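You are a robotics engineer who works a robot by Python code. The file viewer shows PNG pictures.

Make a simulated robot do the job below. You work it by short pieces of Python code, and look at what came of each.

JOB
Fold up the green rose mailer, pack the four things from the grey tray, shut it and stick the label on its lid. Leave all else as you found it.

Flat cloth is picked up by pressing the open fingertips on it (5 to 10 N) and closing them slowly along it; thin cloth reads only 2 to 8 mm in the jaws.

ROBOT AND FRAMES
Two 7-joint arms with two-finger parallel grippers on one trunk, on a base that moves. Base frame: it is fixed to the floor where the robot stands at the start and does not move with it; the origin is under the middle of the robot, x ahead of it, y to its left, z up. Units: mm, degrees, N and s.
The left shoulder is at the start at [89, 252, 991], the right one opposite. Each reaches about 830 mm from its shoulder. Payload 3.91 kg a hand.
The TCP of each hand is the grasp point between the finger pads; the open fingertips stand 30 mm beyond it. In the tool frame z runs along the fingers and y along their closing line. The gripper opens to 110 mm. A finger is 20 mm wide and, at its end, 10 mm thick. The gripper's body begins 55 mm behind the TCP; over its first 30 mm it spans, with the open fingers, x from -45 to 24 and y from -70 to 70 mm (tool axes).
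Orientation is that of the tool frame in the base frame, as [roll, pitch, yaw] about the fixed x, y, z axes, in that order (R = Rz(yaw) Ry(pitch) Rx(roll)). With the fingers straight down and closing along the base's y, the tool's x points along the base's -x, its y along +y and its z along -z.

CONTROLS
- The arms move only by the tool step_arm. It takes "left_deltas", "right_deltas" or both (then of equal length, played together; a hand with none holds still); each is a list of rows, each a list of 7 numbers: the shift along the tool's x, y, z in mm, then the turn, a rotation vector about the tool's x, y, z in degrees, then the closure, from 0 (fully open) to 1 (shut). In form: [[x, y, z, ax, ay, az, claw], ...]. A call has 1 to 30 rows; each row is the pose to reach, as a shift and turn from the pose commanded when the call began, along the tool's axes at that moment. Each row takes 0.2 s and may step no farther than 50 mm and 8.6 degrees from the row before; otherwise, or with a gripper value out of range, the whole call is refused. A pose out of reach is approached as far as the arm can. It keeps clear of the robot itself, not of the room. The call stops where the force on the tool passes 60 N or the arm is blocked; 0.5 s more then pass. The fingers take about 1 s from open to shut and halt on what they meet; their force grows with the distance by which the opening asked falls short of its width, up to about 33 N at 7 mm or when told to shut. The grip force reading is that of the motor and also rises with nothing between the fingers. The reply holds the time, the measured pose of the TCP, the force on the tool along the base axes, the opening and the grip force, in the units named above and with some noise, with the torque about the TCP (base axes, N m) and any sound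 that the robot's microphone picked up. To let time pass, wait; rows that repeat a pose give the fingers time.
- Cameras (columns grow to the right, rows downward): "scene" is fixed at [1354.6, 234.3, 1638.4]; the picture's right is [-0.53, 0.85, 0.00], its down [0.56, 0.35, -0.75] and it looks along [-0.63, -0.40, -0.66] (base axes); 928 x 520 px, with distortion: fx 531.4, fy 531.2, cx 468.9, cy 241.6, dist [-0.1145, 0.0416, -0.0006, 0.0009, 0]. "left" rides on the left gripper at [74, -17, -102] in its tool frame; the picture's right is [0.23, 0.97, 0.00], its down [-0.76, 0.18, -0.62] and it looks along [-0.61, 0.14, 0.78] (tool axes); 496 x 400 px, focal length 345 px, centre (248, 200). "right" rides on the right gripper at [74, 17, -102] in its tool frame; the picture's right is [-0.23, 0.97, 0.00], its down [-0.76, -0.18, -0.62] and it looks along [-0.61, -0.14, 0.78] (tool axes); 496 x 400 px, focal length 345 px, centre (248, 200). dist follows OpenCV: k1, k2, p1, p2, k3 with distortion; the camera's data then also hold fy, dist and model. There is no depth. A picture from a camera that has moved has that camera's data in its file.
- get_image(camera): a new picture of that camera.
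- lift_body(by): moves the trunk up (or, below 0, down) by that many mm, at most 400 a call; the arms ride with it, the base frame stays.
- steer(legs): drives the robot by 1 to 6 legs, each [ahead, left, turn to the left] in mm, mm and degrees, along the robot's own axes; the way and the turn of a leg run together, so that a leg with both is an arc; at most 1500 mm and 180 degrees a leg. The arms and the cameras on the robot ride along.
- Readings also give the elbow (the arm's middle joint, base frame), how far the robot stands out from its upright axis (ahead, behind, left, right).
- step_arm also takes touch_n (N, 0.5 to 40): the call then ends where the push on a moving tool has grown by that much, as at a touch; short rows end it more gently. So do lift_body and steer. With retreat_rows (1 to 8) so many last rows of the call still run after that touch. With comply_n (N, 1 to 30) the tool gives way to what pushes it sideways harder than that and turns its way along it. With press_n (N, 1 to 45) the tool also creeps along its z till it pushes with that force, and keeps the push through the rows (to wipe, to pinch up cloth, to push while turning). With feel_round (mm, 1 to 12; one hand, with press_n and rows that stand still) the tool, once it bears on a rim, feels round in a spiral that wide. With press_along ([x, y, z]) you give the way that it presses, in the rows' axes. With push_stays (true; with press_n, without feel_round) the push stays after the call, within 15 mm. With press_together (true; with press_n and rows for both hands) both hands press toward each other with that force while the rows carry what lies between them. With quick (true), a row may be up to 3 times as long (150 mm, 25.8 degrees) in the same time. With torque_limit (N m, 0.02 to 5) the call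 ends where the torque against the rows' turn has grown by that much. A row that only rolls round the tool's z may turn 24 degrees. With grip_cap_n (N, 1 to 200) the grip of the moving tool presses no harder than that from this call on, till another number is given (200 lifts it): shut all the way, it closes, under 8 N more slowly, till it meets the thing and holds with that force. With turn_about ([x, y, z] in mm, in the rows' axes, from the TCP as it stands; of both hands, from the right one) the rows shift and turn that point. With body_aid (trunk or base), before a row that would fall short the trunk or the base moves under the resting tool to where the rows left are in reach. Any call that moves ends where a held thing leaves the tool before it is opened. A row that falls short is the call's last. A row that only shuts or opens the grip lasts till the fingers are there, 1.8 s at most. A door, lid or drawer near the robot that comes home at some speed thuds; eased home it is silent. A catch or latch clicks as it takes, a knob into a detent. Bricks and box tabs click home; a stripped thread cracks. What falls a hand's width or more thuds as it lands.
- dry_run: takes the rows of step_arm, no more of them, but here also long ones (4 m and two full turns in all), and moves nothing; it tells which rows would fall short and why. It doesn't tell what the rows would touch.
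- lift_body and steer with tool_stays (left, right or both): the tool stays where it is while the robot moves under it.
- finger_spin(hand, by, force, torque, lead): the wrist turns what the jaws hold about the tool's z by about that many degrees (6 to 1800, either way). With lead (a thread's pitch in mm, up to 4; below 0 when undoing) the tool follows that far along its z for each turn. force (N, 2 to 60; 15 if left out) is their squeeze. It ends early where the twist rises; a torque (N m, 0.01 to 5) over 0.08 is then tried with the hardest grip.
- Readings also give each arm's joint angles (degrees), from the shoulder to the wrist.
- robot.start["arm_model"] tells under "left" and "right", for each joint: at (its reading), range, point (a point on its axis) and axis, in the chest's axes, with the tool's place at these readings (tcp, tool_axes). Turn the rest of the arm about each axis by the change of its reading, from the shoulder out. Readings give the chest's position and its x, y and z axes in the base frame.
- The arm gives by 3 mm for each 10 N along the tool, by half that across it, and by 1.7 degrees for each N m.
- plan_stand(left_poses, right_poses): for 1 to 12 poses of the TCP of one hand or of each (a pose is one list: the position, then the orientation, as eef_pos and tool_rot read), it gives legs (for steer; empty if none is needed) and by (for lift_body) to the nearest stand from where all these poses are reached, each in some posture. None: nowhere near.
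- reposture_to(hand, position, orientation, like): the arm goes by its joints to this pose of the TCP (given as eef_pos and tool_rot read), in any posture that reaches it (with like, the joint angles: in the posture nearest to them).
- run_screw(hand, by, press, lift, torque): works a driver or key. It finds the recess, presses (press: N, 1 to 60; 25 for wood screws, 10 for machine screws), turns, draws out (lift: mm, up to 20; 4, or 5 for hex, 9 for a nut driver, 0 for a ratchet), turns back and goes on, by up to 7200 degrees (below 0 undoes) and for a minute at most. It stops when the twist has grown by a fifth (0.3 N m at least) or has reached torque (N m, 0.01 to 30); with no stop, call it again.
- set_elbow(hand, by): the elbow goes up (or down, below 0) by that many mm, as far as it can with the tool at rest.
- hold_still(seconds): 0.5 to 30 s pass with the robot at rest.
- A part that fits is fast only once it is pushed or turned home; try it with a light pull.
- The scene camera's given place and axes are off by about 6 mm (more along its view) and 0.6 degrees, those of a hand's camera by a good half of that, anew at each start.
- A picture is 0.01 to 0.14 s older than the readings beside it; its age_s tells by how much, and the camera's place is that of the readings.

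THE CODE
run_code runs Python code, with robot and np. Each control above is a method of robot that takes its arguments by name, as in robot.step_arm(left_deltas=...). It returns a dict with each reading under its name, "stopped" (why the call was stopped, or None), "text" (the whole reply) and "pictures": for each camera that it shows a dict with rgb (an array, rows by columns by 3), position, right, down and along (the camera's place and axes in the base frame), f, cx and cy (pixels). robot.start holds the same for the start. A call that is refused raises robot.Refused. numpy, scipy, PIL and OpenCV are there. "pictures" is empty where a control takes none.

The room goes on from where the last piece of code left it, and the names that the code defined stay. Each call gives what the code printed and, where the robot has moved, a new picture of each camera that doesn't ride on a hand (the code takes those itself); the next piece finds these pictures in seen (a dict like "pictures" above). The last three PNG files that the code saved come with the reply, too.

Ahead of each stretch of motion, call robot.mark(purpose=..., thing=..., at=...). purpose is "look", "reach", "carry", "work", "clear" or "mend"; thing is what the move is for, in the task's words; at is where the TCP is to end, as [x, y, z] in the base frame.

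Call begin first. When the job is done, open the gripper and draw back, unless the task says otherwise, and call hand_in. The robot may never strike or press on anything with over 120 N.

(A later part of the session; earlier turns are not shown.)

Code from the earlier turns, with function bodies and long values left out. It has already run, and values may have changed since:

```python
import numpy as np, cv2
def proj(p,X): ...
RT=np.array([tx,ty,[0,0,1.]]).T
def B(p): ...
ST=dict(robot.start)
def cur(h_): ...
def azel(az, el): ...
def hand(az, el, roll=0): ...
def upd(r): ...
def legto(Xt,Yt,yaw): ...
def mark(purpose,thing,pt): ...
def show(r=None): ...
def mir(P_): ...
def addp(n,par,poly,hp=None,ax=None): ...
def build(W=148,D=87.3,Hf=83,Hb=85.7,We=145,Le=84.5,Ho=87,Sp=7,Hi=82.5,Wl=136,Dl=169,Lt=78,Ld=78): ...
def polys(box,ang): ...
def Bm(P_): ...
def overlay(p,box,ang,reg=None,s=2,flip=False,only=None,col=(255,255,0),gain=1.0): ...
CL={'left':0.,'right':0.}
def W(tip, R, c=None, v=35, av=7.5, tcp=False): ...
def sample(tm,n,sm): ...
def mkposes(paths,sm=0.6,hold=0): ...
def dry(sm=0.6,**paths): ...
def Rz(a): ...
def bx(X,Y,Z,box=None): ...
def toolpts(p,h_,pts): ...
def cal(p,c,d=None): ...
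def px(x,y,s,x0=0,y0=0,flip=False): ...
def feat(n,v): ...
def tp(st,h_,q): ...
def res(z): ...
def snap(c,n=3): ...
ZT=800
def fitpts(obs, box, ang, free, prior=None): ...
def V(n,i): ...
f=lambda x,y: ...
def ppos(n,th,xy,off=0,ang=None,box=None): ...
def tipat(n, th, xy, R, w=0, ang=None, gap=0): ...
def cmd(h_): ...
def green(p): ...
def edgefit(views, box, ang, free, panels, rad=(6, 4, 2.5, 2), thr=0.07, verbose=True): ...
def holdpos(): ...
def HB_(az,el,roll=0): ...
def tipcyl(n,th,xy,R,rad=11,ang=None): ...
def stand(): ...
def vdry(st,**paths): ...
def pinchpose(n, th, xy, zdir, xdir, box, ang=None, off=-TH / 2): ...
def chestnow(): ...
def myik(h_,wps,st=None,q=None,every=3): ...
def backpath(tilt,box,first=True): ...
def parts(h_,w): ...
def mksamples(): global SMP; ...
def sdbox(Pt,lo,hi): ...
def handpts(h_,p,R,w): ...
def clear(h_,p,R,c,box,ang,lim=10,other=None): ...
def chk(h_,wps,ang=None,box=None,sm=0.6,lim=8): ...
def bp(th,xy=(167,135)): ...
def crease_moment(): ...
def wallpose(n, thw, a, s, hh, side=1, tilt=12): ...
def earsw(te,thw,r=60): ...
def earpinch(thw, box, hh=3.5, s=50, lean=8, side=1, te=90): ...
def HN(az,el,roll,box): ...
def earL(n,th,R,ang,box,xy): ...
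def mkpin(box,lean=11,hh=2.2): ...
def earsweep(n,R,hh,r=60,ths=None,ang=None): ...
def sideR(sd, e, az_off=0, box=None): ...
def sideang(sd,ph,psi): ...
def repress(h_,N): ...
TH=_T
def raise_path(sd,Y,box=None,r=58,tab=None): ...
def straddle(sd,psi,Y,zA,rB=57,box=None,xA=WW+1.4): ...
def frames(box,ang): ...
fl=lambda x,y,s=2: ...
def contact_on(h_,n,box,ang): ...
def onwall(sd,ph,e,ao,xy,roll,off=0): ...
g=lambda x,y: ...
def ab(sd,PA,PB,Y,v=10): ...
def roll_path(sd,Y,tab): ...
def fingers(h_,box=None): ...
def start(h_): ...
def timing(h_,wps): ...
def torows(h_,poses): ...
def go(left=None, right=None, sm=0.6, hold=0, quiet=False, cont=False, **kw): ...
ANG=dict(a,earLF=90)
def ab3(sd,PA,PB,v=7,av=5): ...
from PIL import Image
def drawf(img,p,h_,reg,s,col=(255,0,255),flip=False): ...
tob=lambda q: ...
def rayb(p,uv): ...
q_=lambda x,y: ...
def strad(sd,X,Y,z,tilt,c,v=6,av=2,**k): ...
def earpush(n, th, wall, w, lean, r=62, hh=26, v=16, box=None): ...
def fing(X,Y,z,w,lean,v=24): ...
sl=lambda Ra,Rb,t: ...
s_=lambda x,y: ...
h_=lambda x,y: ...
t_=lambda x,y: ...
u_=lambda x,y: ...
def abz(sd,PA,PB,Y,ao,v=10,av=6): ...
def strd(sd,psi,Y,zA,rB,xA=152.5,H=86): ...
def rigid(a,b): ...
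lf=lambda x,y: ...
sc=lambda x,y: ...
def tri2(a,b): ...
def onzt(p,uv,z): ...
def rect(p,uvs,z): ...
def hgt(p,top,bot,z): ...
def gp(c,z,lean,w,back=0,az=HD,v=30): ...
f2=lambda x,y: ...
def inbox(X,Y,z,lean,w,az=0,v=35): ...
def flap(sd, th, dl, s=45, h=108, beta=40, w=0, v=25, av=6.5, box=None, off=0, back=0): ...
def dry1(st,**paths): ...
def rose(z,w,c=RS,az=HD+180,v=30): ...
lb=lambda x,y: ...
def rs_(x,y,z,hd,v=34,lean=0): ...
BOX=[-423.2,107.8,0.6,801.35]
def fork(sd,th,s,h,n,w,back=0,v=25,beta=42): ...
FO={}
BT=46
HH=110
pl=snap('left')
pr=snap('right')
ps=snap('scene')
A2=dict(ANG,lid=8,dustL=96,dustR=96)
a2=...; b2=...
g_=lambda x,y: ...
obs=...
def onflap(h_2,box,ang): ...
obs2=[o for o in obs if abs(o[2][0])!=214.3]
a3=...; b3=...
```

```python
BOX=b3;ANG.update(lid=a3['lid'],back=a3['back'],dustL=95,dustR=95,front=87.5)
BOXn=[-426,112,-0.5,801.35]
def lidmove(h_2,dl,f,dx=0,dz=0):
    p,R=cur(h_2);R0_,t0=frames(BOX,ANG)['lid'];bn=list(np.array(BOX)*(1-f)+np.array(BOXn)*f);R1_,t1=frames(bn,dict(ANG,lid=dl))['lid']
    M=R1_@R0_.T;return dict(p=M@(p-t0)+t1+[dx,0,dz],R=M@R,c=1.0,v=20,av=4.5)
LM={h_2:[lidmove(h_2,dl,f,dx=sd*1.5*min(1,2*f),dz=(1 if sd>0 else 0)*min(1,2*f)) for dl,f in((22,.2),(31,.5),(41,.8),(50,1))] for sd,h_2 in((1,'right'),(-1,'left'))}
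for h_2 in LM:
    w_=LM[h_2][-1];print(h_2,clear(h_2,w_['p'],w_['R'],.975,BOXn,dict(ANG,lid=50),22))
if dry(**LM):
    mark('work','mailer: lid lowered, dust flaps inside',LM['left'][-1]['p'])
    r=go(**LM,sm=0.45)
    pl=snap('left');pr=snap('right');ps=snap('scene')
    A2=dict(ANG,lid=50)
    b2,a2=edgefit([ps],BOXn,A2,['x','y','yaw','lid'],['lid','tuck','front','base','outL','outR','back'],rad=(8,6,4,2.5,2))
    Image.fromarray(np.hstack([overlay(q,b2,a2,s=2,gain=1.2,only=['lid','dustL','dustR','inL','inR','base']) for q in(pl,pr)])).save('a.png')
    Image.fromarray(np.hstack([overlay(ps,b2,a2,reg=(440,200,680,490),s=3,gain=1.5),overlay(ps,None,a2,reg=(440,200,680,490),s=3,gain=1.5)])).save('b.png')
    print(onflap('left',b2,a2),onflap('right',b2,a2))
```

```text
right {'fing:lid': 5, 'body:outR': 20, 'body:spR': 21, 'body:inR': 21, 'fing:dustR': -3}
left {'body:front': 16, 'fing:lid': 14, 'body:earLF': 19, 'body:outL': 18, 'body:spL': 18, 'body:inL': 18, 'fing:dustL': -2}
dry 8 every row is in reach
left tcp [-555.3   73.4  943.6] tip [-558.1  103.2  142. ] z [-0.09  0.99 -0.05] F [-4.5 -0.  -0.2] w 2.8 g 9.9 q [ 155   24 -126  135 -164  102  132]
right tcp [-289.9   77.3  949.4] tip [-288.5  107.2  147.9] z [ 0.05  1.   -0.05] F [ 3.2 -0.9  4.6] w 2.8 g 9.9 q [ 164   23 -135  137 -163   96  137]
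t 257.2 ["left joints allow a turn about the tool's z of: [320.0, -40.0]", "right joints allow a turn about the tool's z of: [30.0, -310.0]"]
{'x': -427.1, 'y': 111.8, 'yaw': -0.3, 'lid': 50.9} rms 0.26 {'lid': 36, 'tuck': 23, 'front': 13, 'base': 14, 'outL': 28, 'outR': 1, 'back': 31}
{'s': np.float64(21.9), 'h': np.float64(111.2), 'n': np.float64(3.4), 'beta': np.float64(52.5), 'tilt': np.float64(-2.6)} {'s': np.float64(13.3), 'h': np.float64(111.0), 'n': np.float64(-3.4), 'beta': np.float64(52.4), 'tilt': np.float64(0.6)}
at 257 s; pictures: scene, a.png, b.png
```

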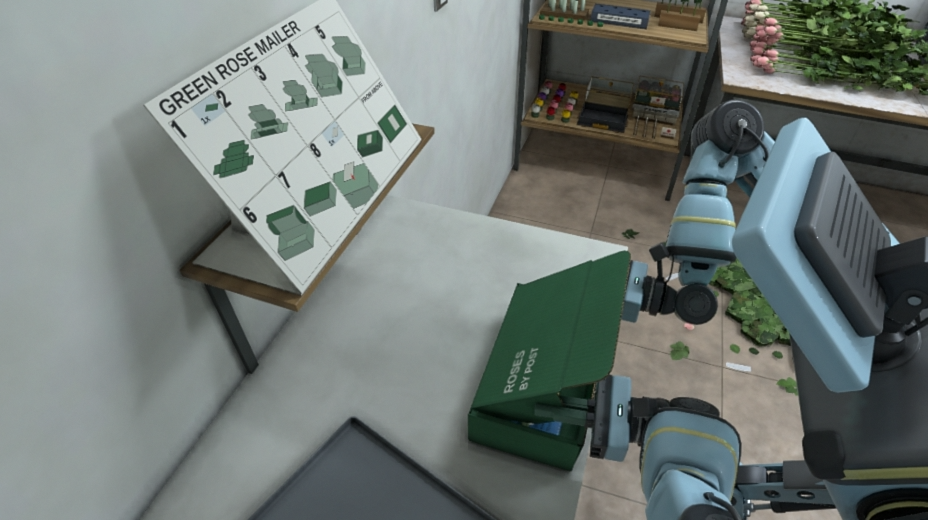

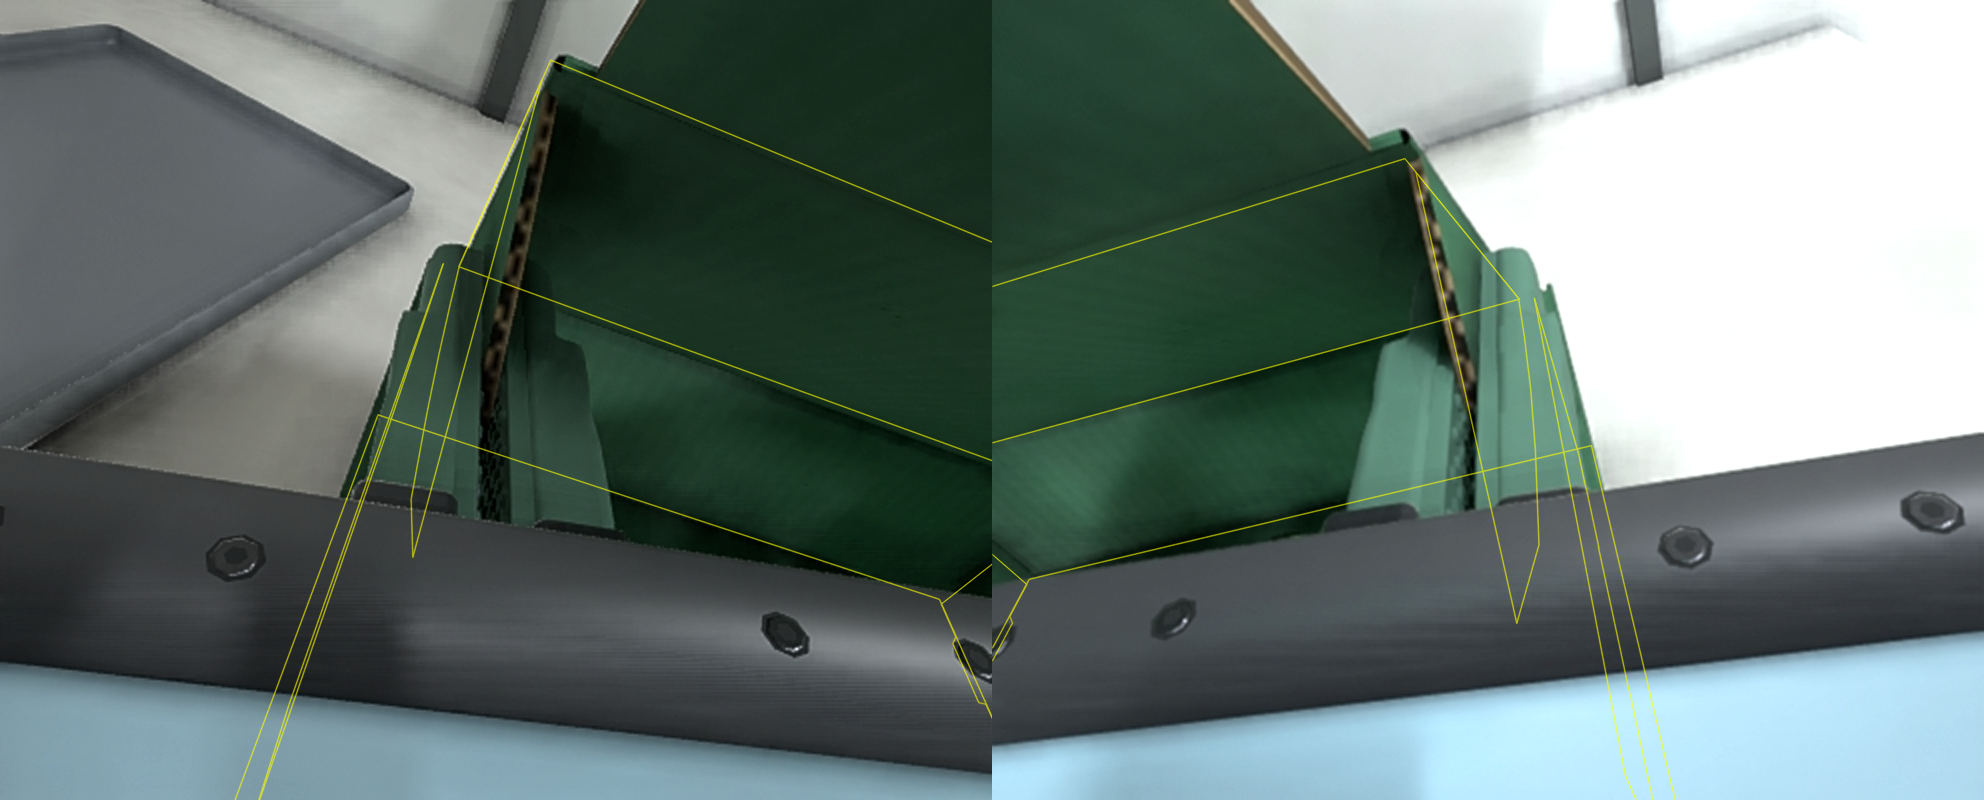

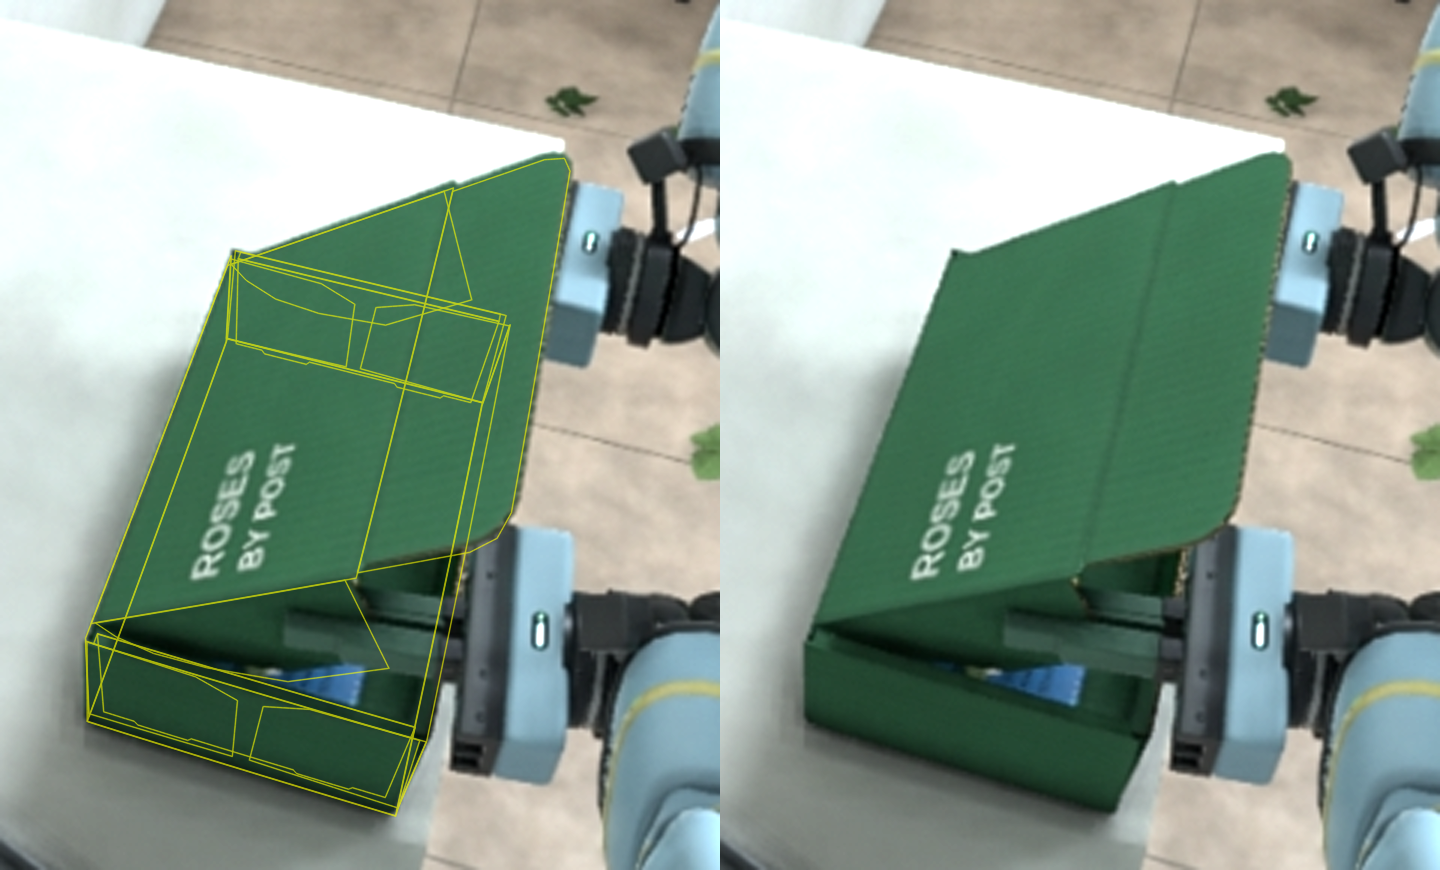

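```python
BOX=[-426.6,111.8,-0.3,801.35];ANG.update(lid=50.7,dustL=96,dustR=88,tuck=0)
def tuckpush(dl,th,el,X=5,r1=63,v=14,gap=0,box=None):
    box=box or BOX;a=dict(ANG,lid=dl,tuck=th);Rf,t=frames(box,a)['tuck'];n=-Rf[:,2];R_=Rz(box[2])@hand(0,el,0)
    k=np.clip(-(R_[:,0]@n)*5,-1,1)      # -1: the corner nearer the robot touches
    C=Rf@[X,341.9+r1-10-10*k,-TH-gap]+t-[0,0,ZT]
    return W(C-R_[:,0]*10*k,R_,1.0,v=v,av=6)
p,R=cur('right')
rr=[dict(p=p+[-1,0,1],R=R,c=1-16/110,v=10,av=5,t=1.5),W(bx(136,-66,152),hand(-2,7,0),1-16/110,v=24),W(bx(125,-106,190),hand(0,28,0),1-8/110,v=32),W(bx(90,-126,245),hand(0,46,0),1.0,v=32),W(bx(45,-112,272),hand(0,58,0),1.0,v=30),tuckpush(50.7,0,60,gap=8,X=15,v=24)]
tp=[tuckpush(50.7,th,el,X=12) for th,el in((4,60),(20,60),(38,60),(55,58))]
chk('right',rr,lim=10)
for th,w_ in zip((4,20,38,55),tp):
    a_=dict(ANG,tuck=th);print(th,tob(w_['p']+30*w_['R'][:,2]),clear('right',w_['p'],w_['R'],1.0,BOX,a_,25),clear('left',*cur('left'),.975,BOX,a_,12,other=(w_['p'],w_['R'],0)))
tp2=[tuckpush(dl,th,el,X=5) for dl,th,el in((51,75,54),(54,92,48),(60,103,43),(66,103,41),(70,100,40))]
for (dl,th),w_ in zip(((51,75),(54,92),(60,103),(66,103),(70,100)),tp2):
    a_=dict(ANG,lid=dl,tuck=th);print(dl,th,tob(w_['p']+30*w_['R'][:,2]),tob(polys(BOX,a_)['tuck'][3]),{k:v for k,v in clear('right',w_['p'],w_['R'],1.0,BOX,a_,14).items() if 'other' not in k})
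print(dry(right=rr+tp),dry(right=rr+tp+tp2))
```

```text
0 [137.  -5. 149.] {'fing:lid': 6, 'fing:dustR': 2}
1 [137. -16. 149.] {'fing:dustR': 5}
2 [136. -37. 151.] {'fing:dustR': 6}
3 [136. -59. 153.] {'fing:dustR': 9}
12 [ 28. -89. 259.] {'fing:tuck': 7}
13 [ 15. -72. 250.] {'fing:tuck': 10}
4 [ 12.  -80.3 240.1] {'fing:tuck': 2} {'fing:dustL': -3}
20 [ 12.  -89.  224.8] {'fing:tuck': 3} {'fing:dustL': -3}
38 [ 12.  -93.3 205.6] {'fing:tuck': 3} {'fing:dustL': -3}
55 [ 12.  -92.  187.3] {'fing:tuck': 3} {'body:tuck': -1, 'fing:dustL': -3}
51 75 [  5.  -84.  166.7] [128.3 -99.7 154.2] {'fing:tuck': 1}
54 92 [  5.  -78.6 147.8] [128.3 -87.4 129.2] {'fing:tuck': 2}
60 103 [  5.  -76.8 126.5] [128.3 -78.1 104.9] {'fing:tuck': 3}
66 103 [  5.  -80.6 109.3] [128.3 -79.1  87.3] {'fing:tuck': 4}
70 100 [  5.  -84.4  98.2] [128.3 -82.6  76.1] {'fing:front': 6, 'fing:tuck': 4}
dry 19 right hand would fall short: row 4, 5, 6, 7, 8, 9, 10, 11, 12, 13, 14, 15, 16, 17 (row 4: joint 4 at its end (1 is at the shoulder); short by 18.0 mm and 2.0 degrees; another posture of the arm reaches the last pose; with body_aid the robot looks for a place from which the rows are in reach)
dry 26 right hand would fall short: row 4, 5, 6, 7, 8, 9, 10, 11, 12, 13, 14, 15, 16 (row 4: joint 4 at its end (1 is at the shoulder); short by 19.0 mm and 2.0 degrees; another posture of the arm reaches the last pose; with body_aid the robot looks for a place from which the rows are in reach)
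False False
at 257 s; pictures: scene
```

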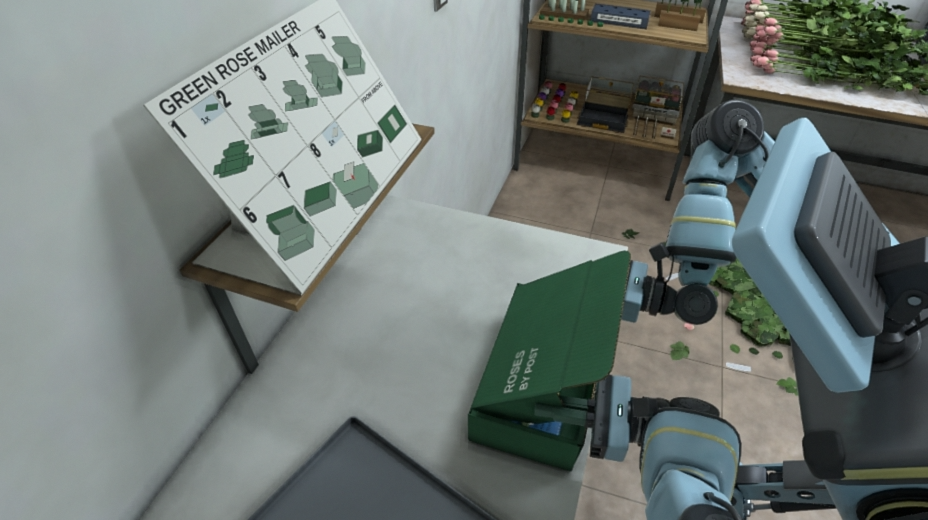

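```python
p,R=cur('right')
mark('clear','mailer: right dust flap',p+[0,-75,0])
r=upd(robot.step_arm(right_deltas=[list(R.T@[1,0,1.5])+[0,0,0,1-22/110]]));CL['right']=1-22/110;show(r)
s0=stand()
r=upd(robot.steer(legs=[legto(s0[0],s0[1]-75,s0[2])],tool_stays='left'));show(r);print(stand())
pl=snap('left');pr=snap('right');ps=snap('scene')
b2,a2=edgefit([ps],BOX,ANG,['x','y','yaw','lid'],['lid','tuck','front','base','outL','outR','back'],rad=(8,6,4,2.5,2))
Image.fromarray(np.hstack([overlay(q,b2,a2,s=2,gain=1.2,only=['lid','dustL','dustR','inL','inR','base','tuck']) for q in(pl,pr)])).save('a.png')
Image.fromarray(overlay(ps,b2,a2,reg=(440,200,680,490),s=3,gain=1.5)).save('b.png')
```

```text
left tcp [-553.2   73.4  943.8] tip [-555.9  103.2  142.1] z [-0.09  0.99 -0.06] F [-1.2 -0.8  2.8] w 2.8 g 9.8 q [ 155   24 -126  135 -164  102  132]
right tcp [-289.9   76.5  949.8] tip [-288.6  106.5  148.2] z [ 0.04  1.   -0.05] F [-0.7 -0.6  0.2] w 21.6 g 0.0 q [ 164   23 -135  137 -164   95  136]
t 258.0 ["right joints allow a turn about the tool's z of: [30.0, -310.0]"]
left tcp [-553.9   76.1  942.3] tip [-556.7  105.9  140.8] z [-0.09  0.99 -0.05] F [-0.4 -1.7  2.9] w 2.8 g 9.6 q [ 156   21 -131  120 -164   88  133]
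right tcp [-289.3    4.4  950.2] tip [-287.9   34.4  148.7] z [ 0.05  1.   -0.05] F [ 0.  -1.1 -0.6] w 21.6 g 0.0 q [ 163   24 -135  137 -164   96  136]
t 260.1 []
[-4.33734661e+02 -5.41274832e+02  4.00000000e-01]
{'x': -425.0, 'y': 116.6, 'yaw': 0.3, 'lid': 49.9} rms 0.28 {'lid': 36, 'tuck': 11, 'front': 11, 'base': 14, 'outL': 28, 'outR': 1, 'back': 31}
at 260 s; pictures: scene, a.png, b.png
```

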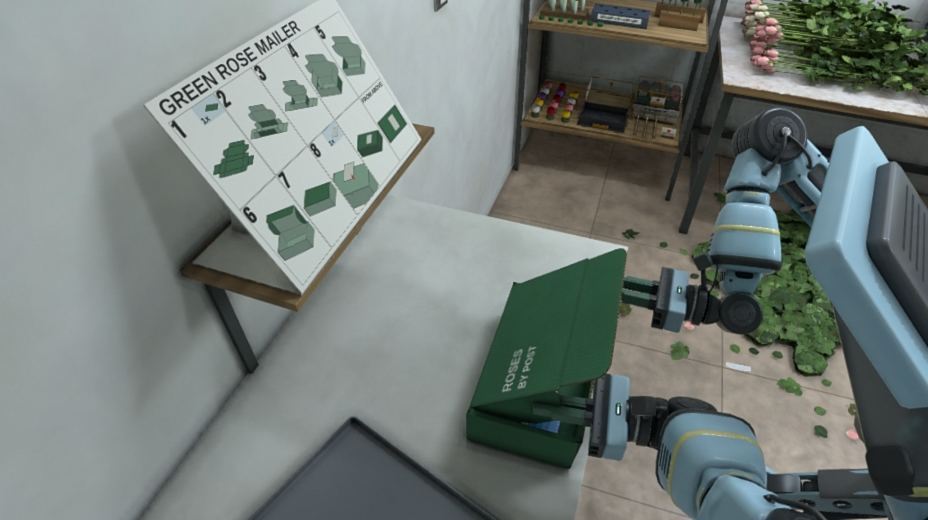

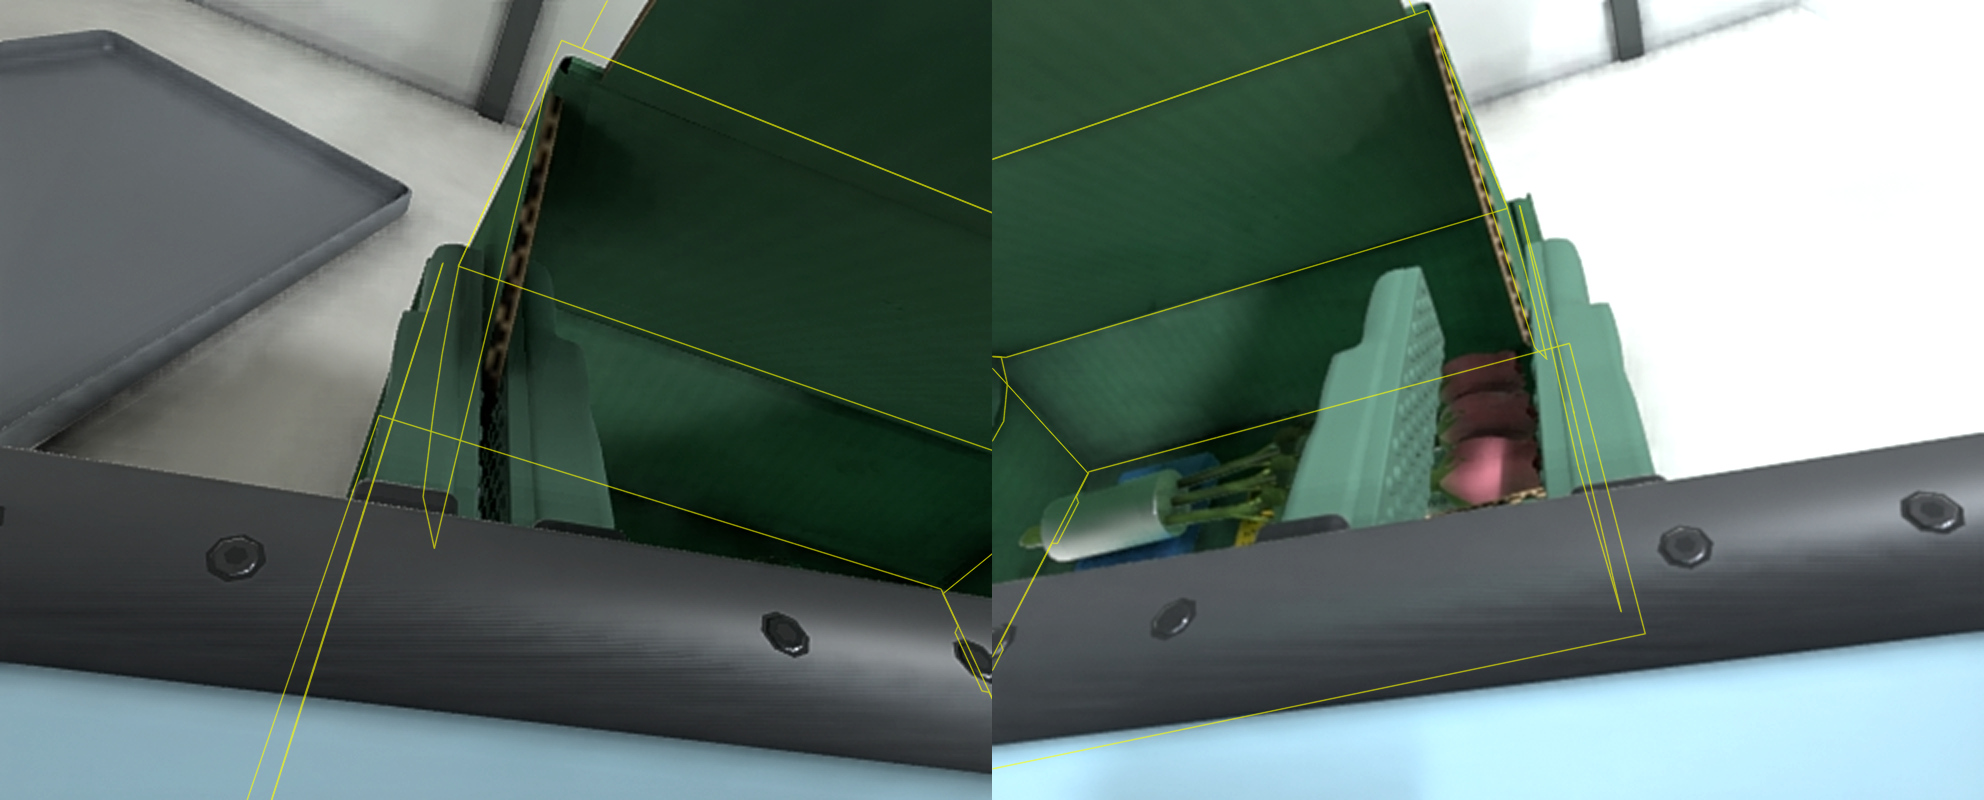

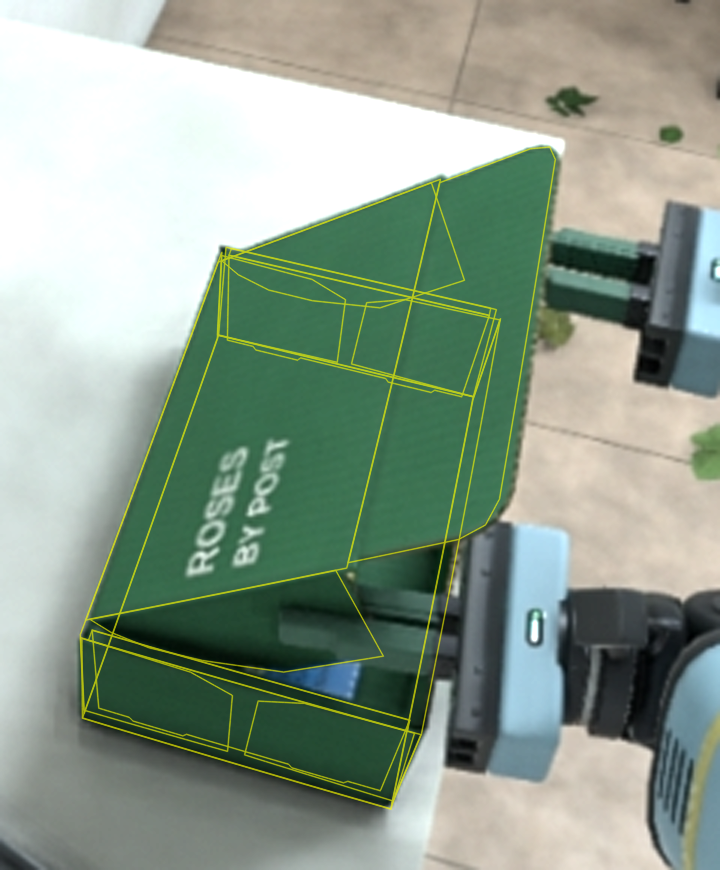

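```python
b2,a2=edgefit([ps,pl,pr],b2,dict(a2,lid=51),['x','y','yaw','lid','tuck'],['lid','tuck','front','base','outL','outR','back'],rad=(6,4,2.5,2))
BOX=b2;ANG.update(lid=a2['lid'],tuck=a2['tuck']);DL=ANG['lid']
rr=[W(bx(130,-98,180),hand(0,22,0),1-14/110,v=30),W(bx(105,-124,232),hand(0,42,0),1.0,v=32),W(bx(60,-118,272),hand(0,56,0),1.0,v=30),tuckpush(DL,0,60,gap=9,X=22,v=24)]
tp=[tuckpush(DL,th,el,X=15) for th,el in((4,60),(20,60),(36,60),(48,59))]
chk('right',rr,lim=10)
print(clear('left',*cur('left'),.975,BOX,dict(ANG,tuck=48),15,other=(tp[-1]['p'],tp[-1]['R'],0)))
if dry(right=rr+tp):
    mark('work','mailer: tuck flap folded in',tp[-1]['p'])
    r=go(right=rr+tp,sm=0.5)
    pl=snap('left');pr=snap('right');ps=snap('scene')
    b2,a2=edgefit([ps],BOX,dict(ANG,tuck=48),['x','y','yaw','lid','tuck'],['lid','tuck','front','base','outL','outR','back'],rad=(8,6,4,2.5,2))
    Image.fromarray(np.hstack([overlay(q,b2,a2,s=2,gain=1.2,only=['lid','dustL','dustR','inL','inR','front','tuck']) for q in(pl,pr)])).save('a.png')
    Image.fromarray(overlay(ps,b2,a2,reg=(440,200,680,490),s=3,gain=1.5)).save('b.png')
```

```text
{'x': -424.5, 'y': 116.7, 'yaw': 0.5, 'lid': 49.7, 'tuck': 4.8} rms 0.35 {'lid': 60, 'tuck': 16, 'front': 12, 'base': 17, 'outL': 39, 'outR': 4, 'back': 37}
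{'body:tuck': 14, 'fing:dustL': -1}
dry 15 every row is in reach
left tcp [-553.1   76.1  940.3] tip [-555.7  105.9  138.8] z [-0.08  1.   -0.05] F [ 1.3 -1.7 -0.5] w 2.9 g 10.9 q [ 156   21 -131  120 -165   88  133]
right tcp [-409.2   10.4 1026.5] tip [-409.3   26.   200.9] z [-0.    0.52 -0.85] F [1.1 1.7 6. ] w 0.0 g 25.4 q [152  17 -86  96 -95  93  79]
t 263.5 ["right joints allow a turn about the tool's z of: [90.0, -250.0]"]
{'x': -424.5, 'y': 122.2, 'yaw': -1.7, 'lid': 420.1, 'tuck': 10.2} rms 0.25 {'lid': 36, 'tuck': 10, 'front': 7, 'base': 14, 'outL': 25, 'outR': 3, 'back': 31}
at 263 s; pictures: scene, a.png, b.png
```

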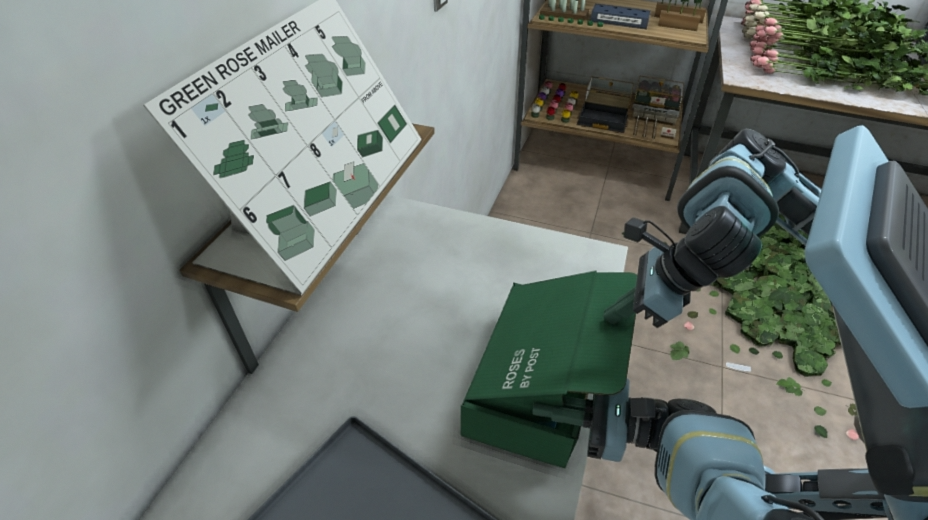

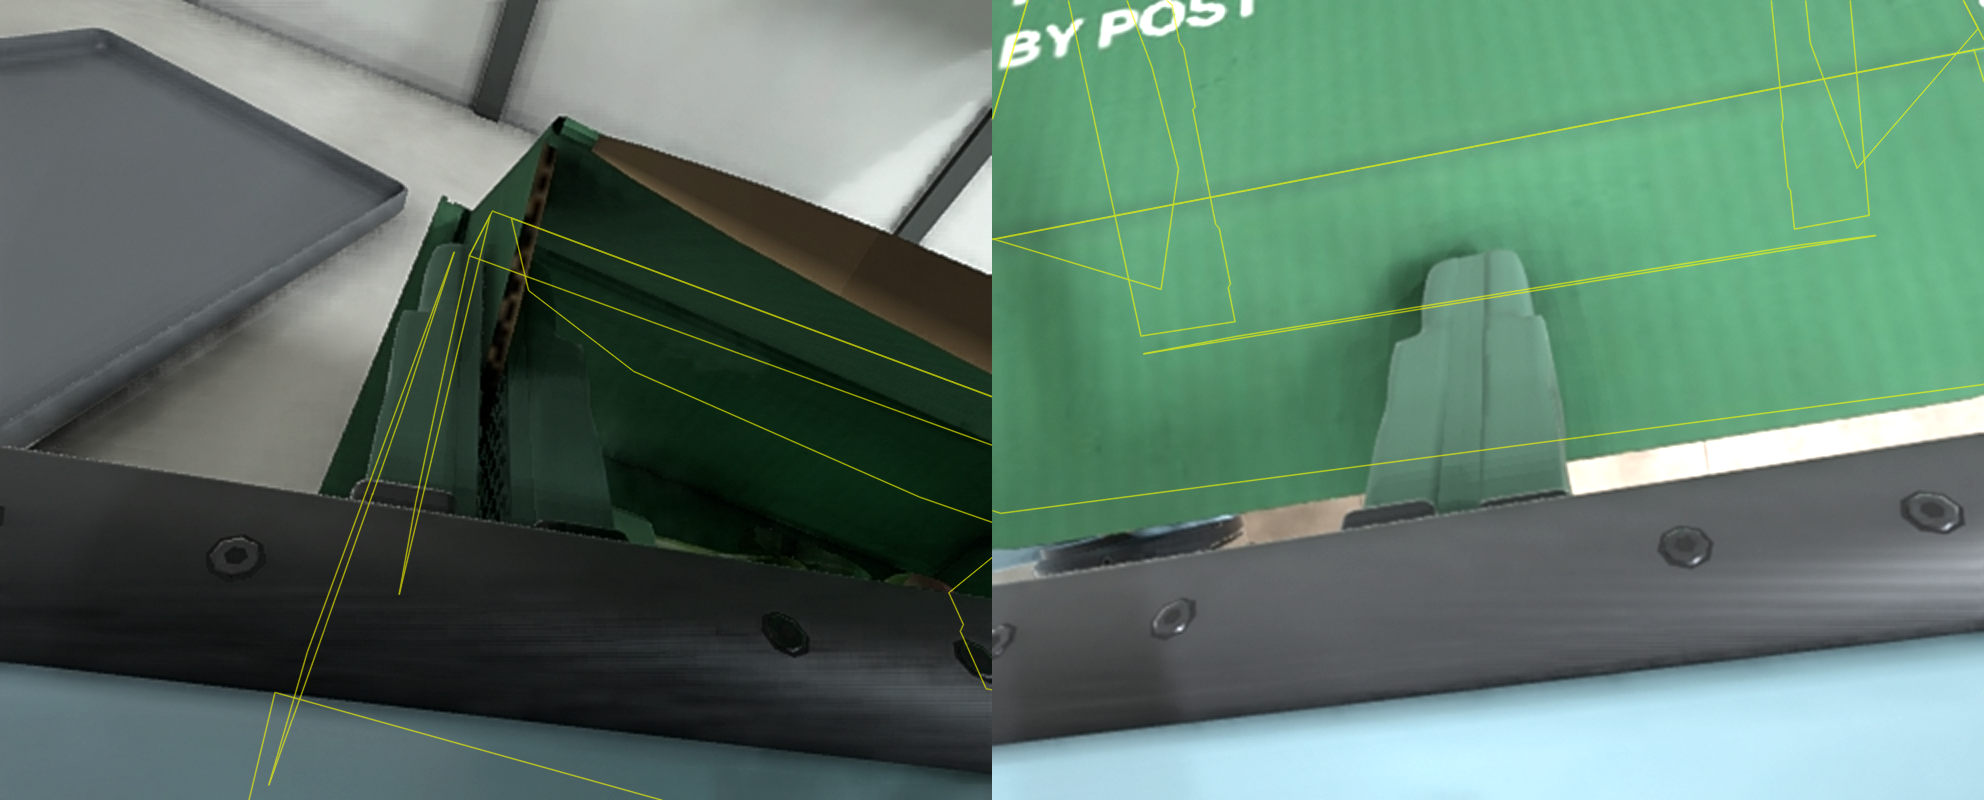

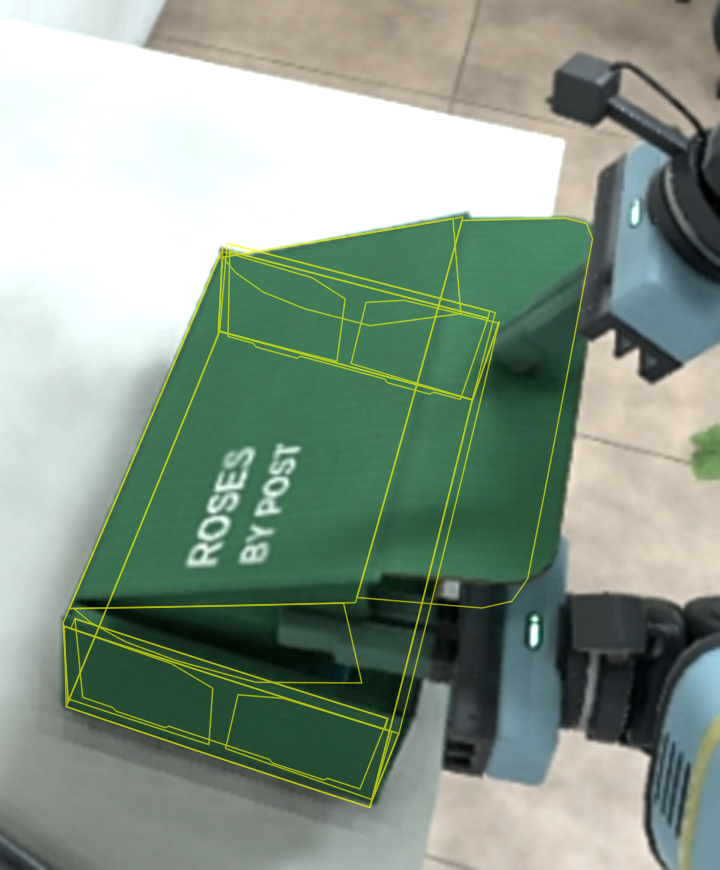

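```python
ps=snap('scene',8)
p,R=cur('left');cam=p+R@[74,-17,-102];print('cam',tob(cam),proj(ps,B(cam)),ST['left_ft_torque'],ST['right_ft_torque'])
im=overlay(ps,None,None,reg=(540,330,700,480),s=6,gain=1.7)
u=proj(ps,B(cam))[0];cv2.circle(im,(int((u[0]-540+.5)*6),int((u[1]-330+.5)*6)),6,(255,0,255),2)
Image.fromarray(im).save('a.png')
g_=lambda x,y:(440+x/3-.5,200+y/3-.5)
obs=[(pl,'lid',(-136.3,341.9),h_(561,124)),(pl,'outL',(-235.7,87.6),h_(445,200)),
     (ps,'base',(-148.5,87.6),g_(67,703)),(ps,'base',(-148.5,-87.6),g_(375,800)),(ps,'outL',(-235.7,87.6),g_(65,618)),(ps,'outR',(235.7,87.6),g_(222,248)),(ps,'lid',(136.3,341.9),g_(464,215)),(ps,'lid',(-136.3,341.9),g_(368,574)),(ps,'tuck',(122,417),g_(589,224)),(ps,'tuck',(-122,417),g_(550,566))]
b3,a3=fitpts(obs,b2,dict(a2,lid=58,tuck=13,roll=1),['x','y','yaw','lid','tuck','roll'])
Image.fromarray(overlay(ps,b3,a3,reg=(440,200,680,490),s=3,gain=1.5)).save('b.png')
Image.fromarray(np.hstack([overlay(q,b3,a3,s=2,gain=1.2,only=['lid','dustL','outL','front','tuck']) for q in(pl,pr)])).save('c.png')
print(clear('left',p,R,.975,b3,a3,25));print([(R.T@(q-p)).round() for q in polys(b3,a3)['tuck'][4:]]);print(contact_on('right','tuck',b3,a3))
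```

```text
cam [-145.4 -139.4  217.3] [[631.31926357 405.86929585]] [-0.18, 0.01, -0.26] [-0.08, -0.01, 0.01]
{'x': -431.9, 'y': 121.9, 'yaw': -0.9, 'lid': 60.6, 'tuck': 12.0, 'roll': 3.6} res [0.2 0.2 0.6 1.1 1.3 0.5 0.6 1.3 0.7 4.9]
{'body:front': 11, 'fing:lid': 14, 'cam:tuck': 13, 'body:earLF': 18, 'fing:outL': 21, 'body:outL': 22, 'fing:spL': 21, 'body:spL': 23, 'fing:inL': 21, 'body:inL': 23, 'fing:dustL': -3}
[array([  30.,  243., -110.]), array([ 68.,  16., -87.]), array([ 69.,   4., -81.]), array([ 66.,  -1., -68.])]
[ 10.17490974 391.49613714   0.50218818]
at 263 s; pictures: a.png, b.png, c.png
```

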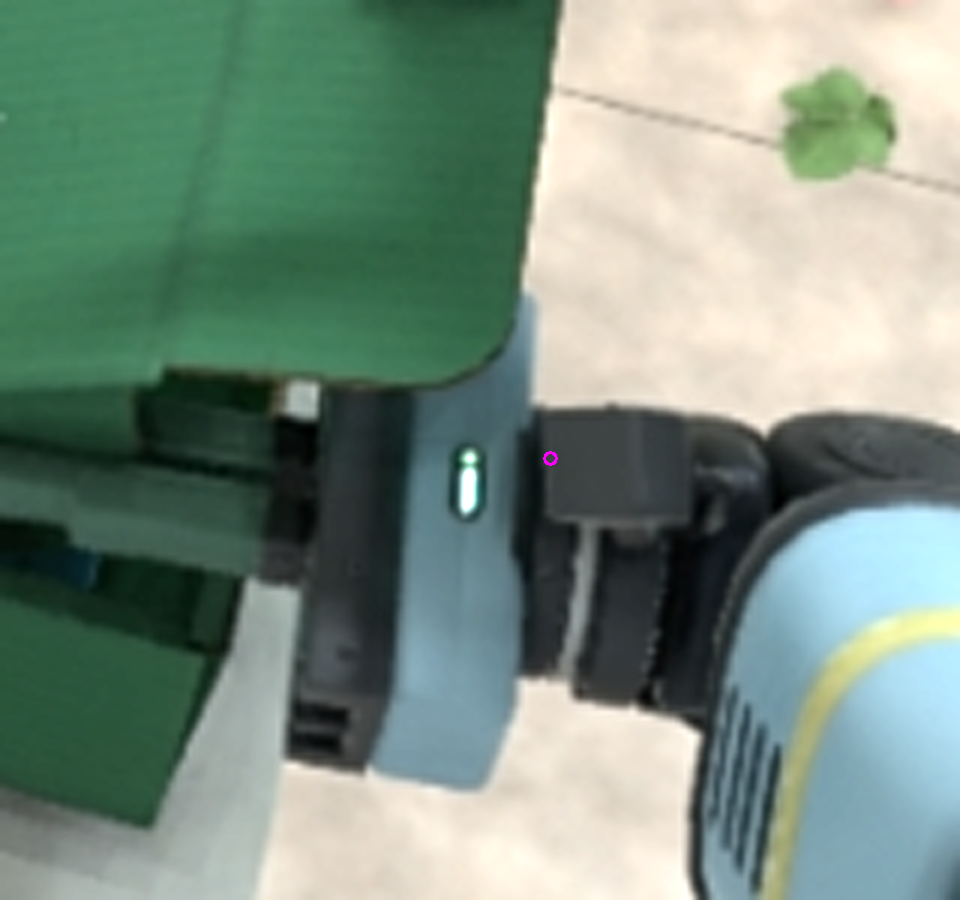

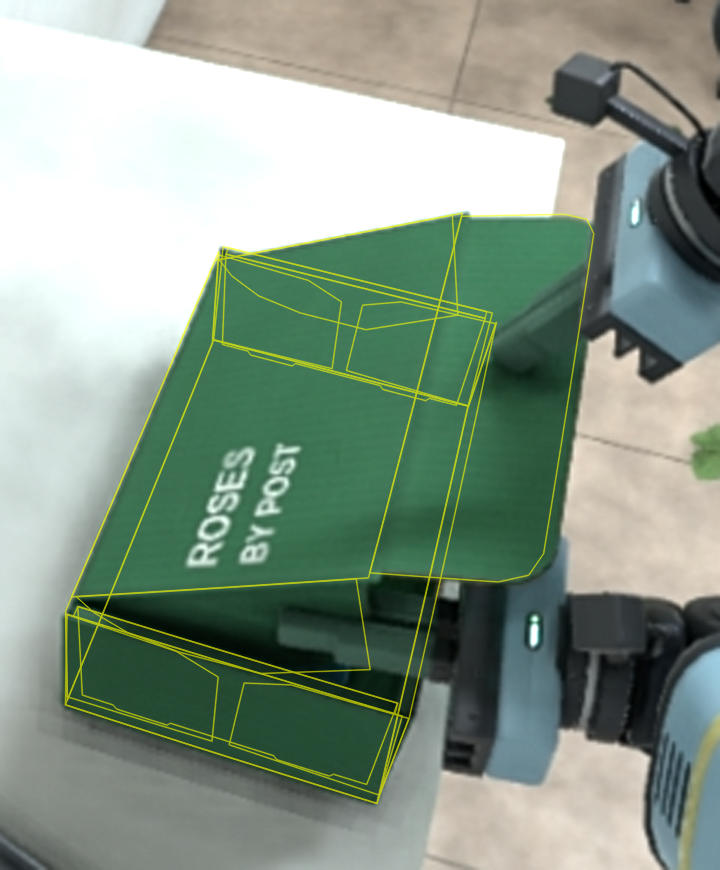

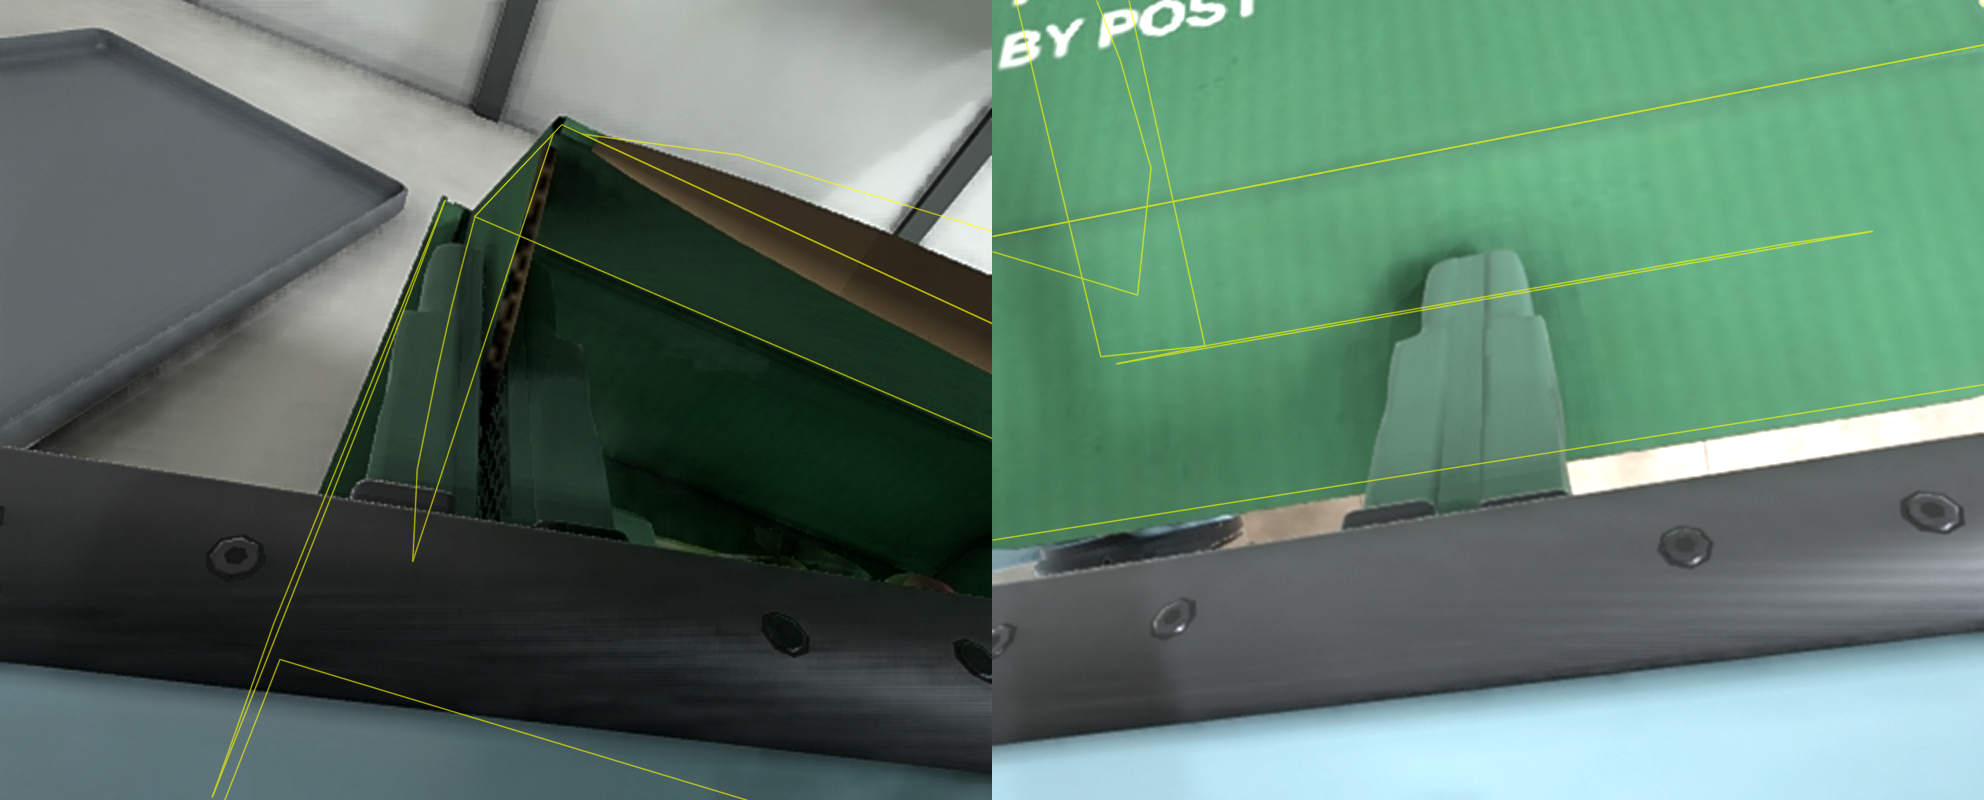

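```python
r=upd(robot.hold_still(seconds=0.8));show(r)
for h_2 in('left','right'): print(h_2,(RT.T@np.array(ST[h_2+'_mean force'])).round(2),(RT.T@np.array(ST[h_2+'_ft_torque'])).round(2))
pl=snap('left');pr=snap('right');ps=snap('scene',6)
Image.fromarray(overlay(ps,b3,a3,reg=(440,330,680,490),s=5,gain=1.5)).save('b.png')
Image.fromarray(overlay(ps,None,a3,reg=(440,330,680,490),s=5,gain=1.5)).save('a.png')
Image.fromarray(np.hstack([overlay(q,b3,a3,s=2,gain=1.2,only=['lid','dustL','outL','front','tuck']) for q in(pl,pr)])).save('c.png')
```

```text
left tcp [-553.2   76.1  941.2] tip [-555.7  106.   139.8] z [-0.08  1.   -0.05] F [ 1.2 -2.7  0. ] w 2.8 g 9.7 q [ 156   21 -131  120 -165   88  133]
right tcp [-409.2   10.2 1025.2] tip [-409.4   25.8  199.6] z [-0.    0.52 -0.85] F [0.1 1.6 6.6] w 0.0 g 25.2 q [152  17 -86  96 -95  93  79]
t 264.3 ['left_mean force: [-1.77, 1.44, 0.1]', 'right_mean force: [0.05, -2.1, 5.86]']
left [ 1.38 -1.82  0.1 ] [ 0.17 -0.02 -0.27]
right [0.45 2.05 5.86] [ 0.11 -0.02 -0.01]
at 264 s; pictures: scene, b.png, a.png, c.png
```

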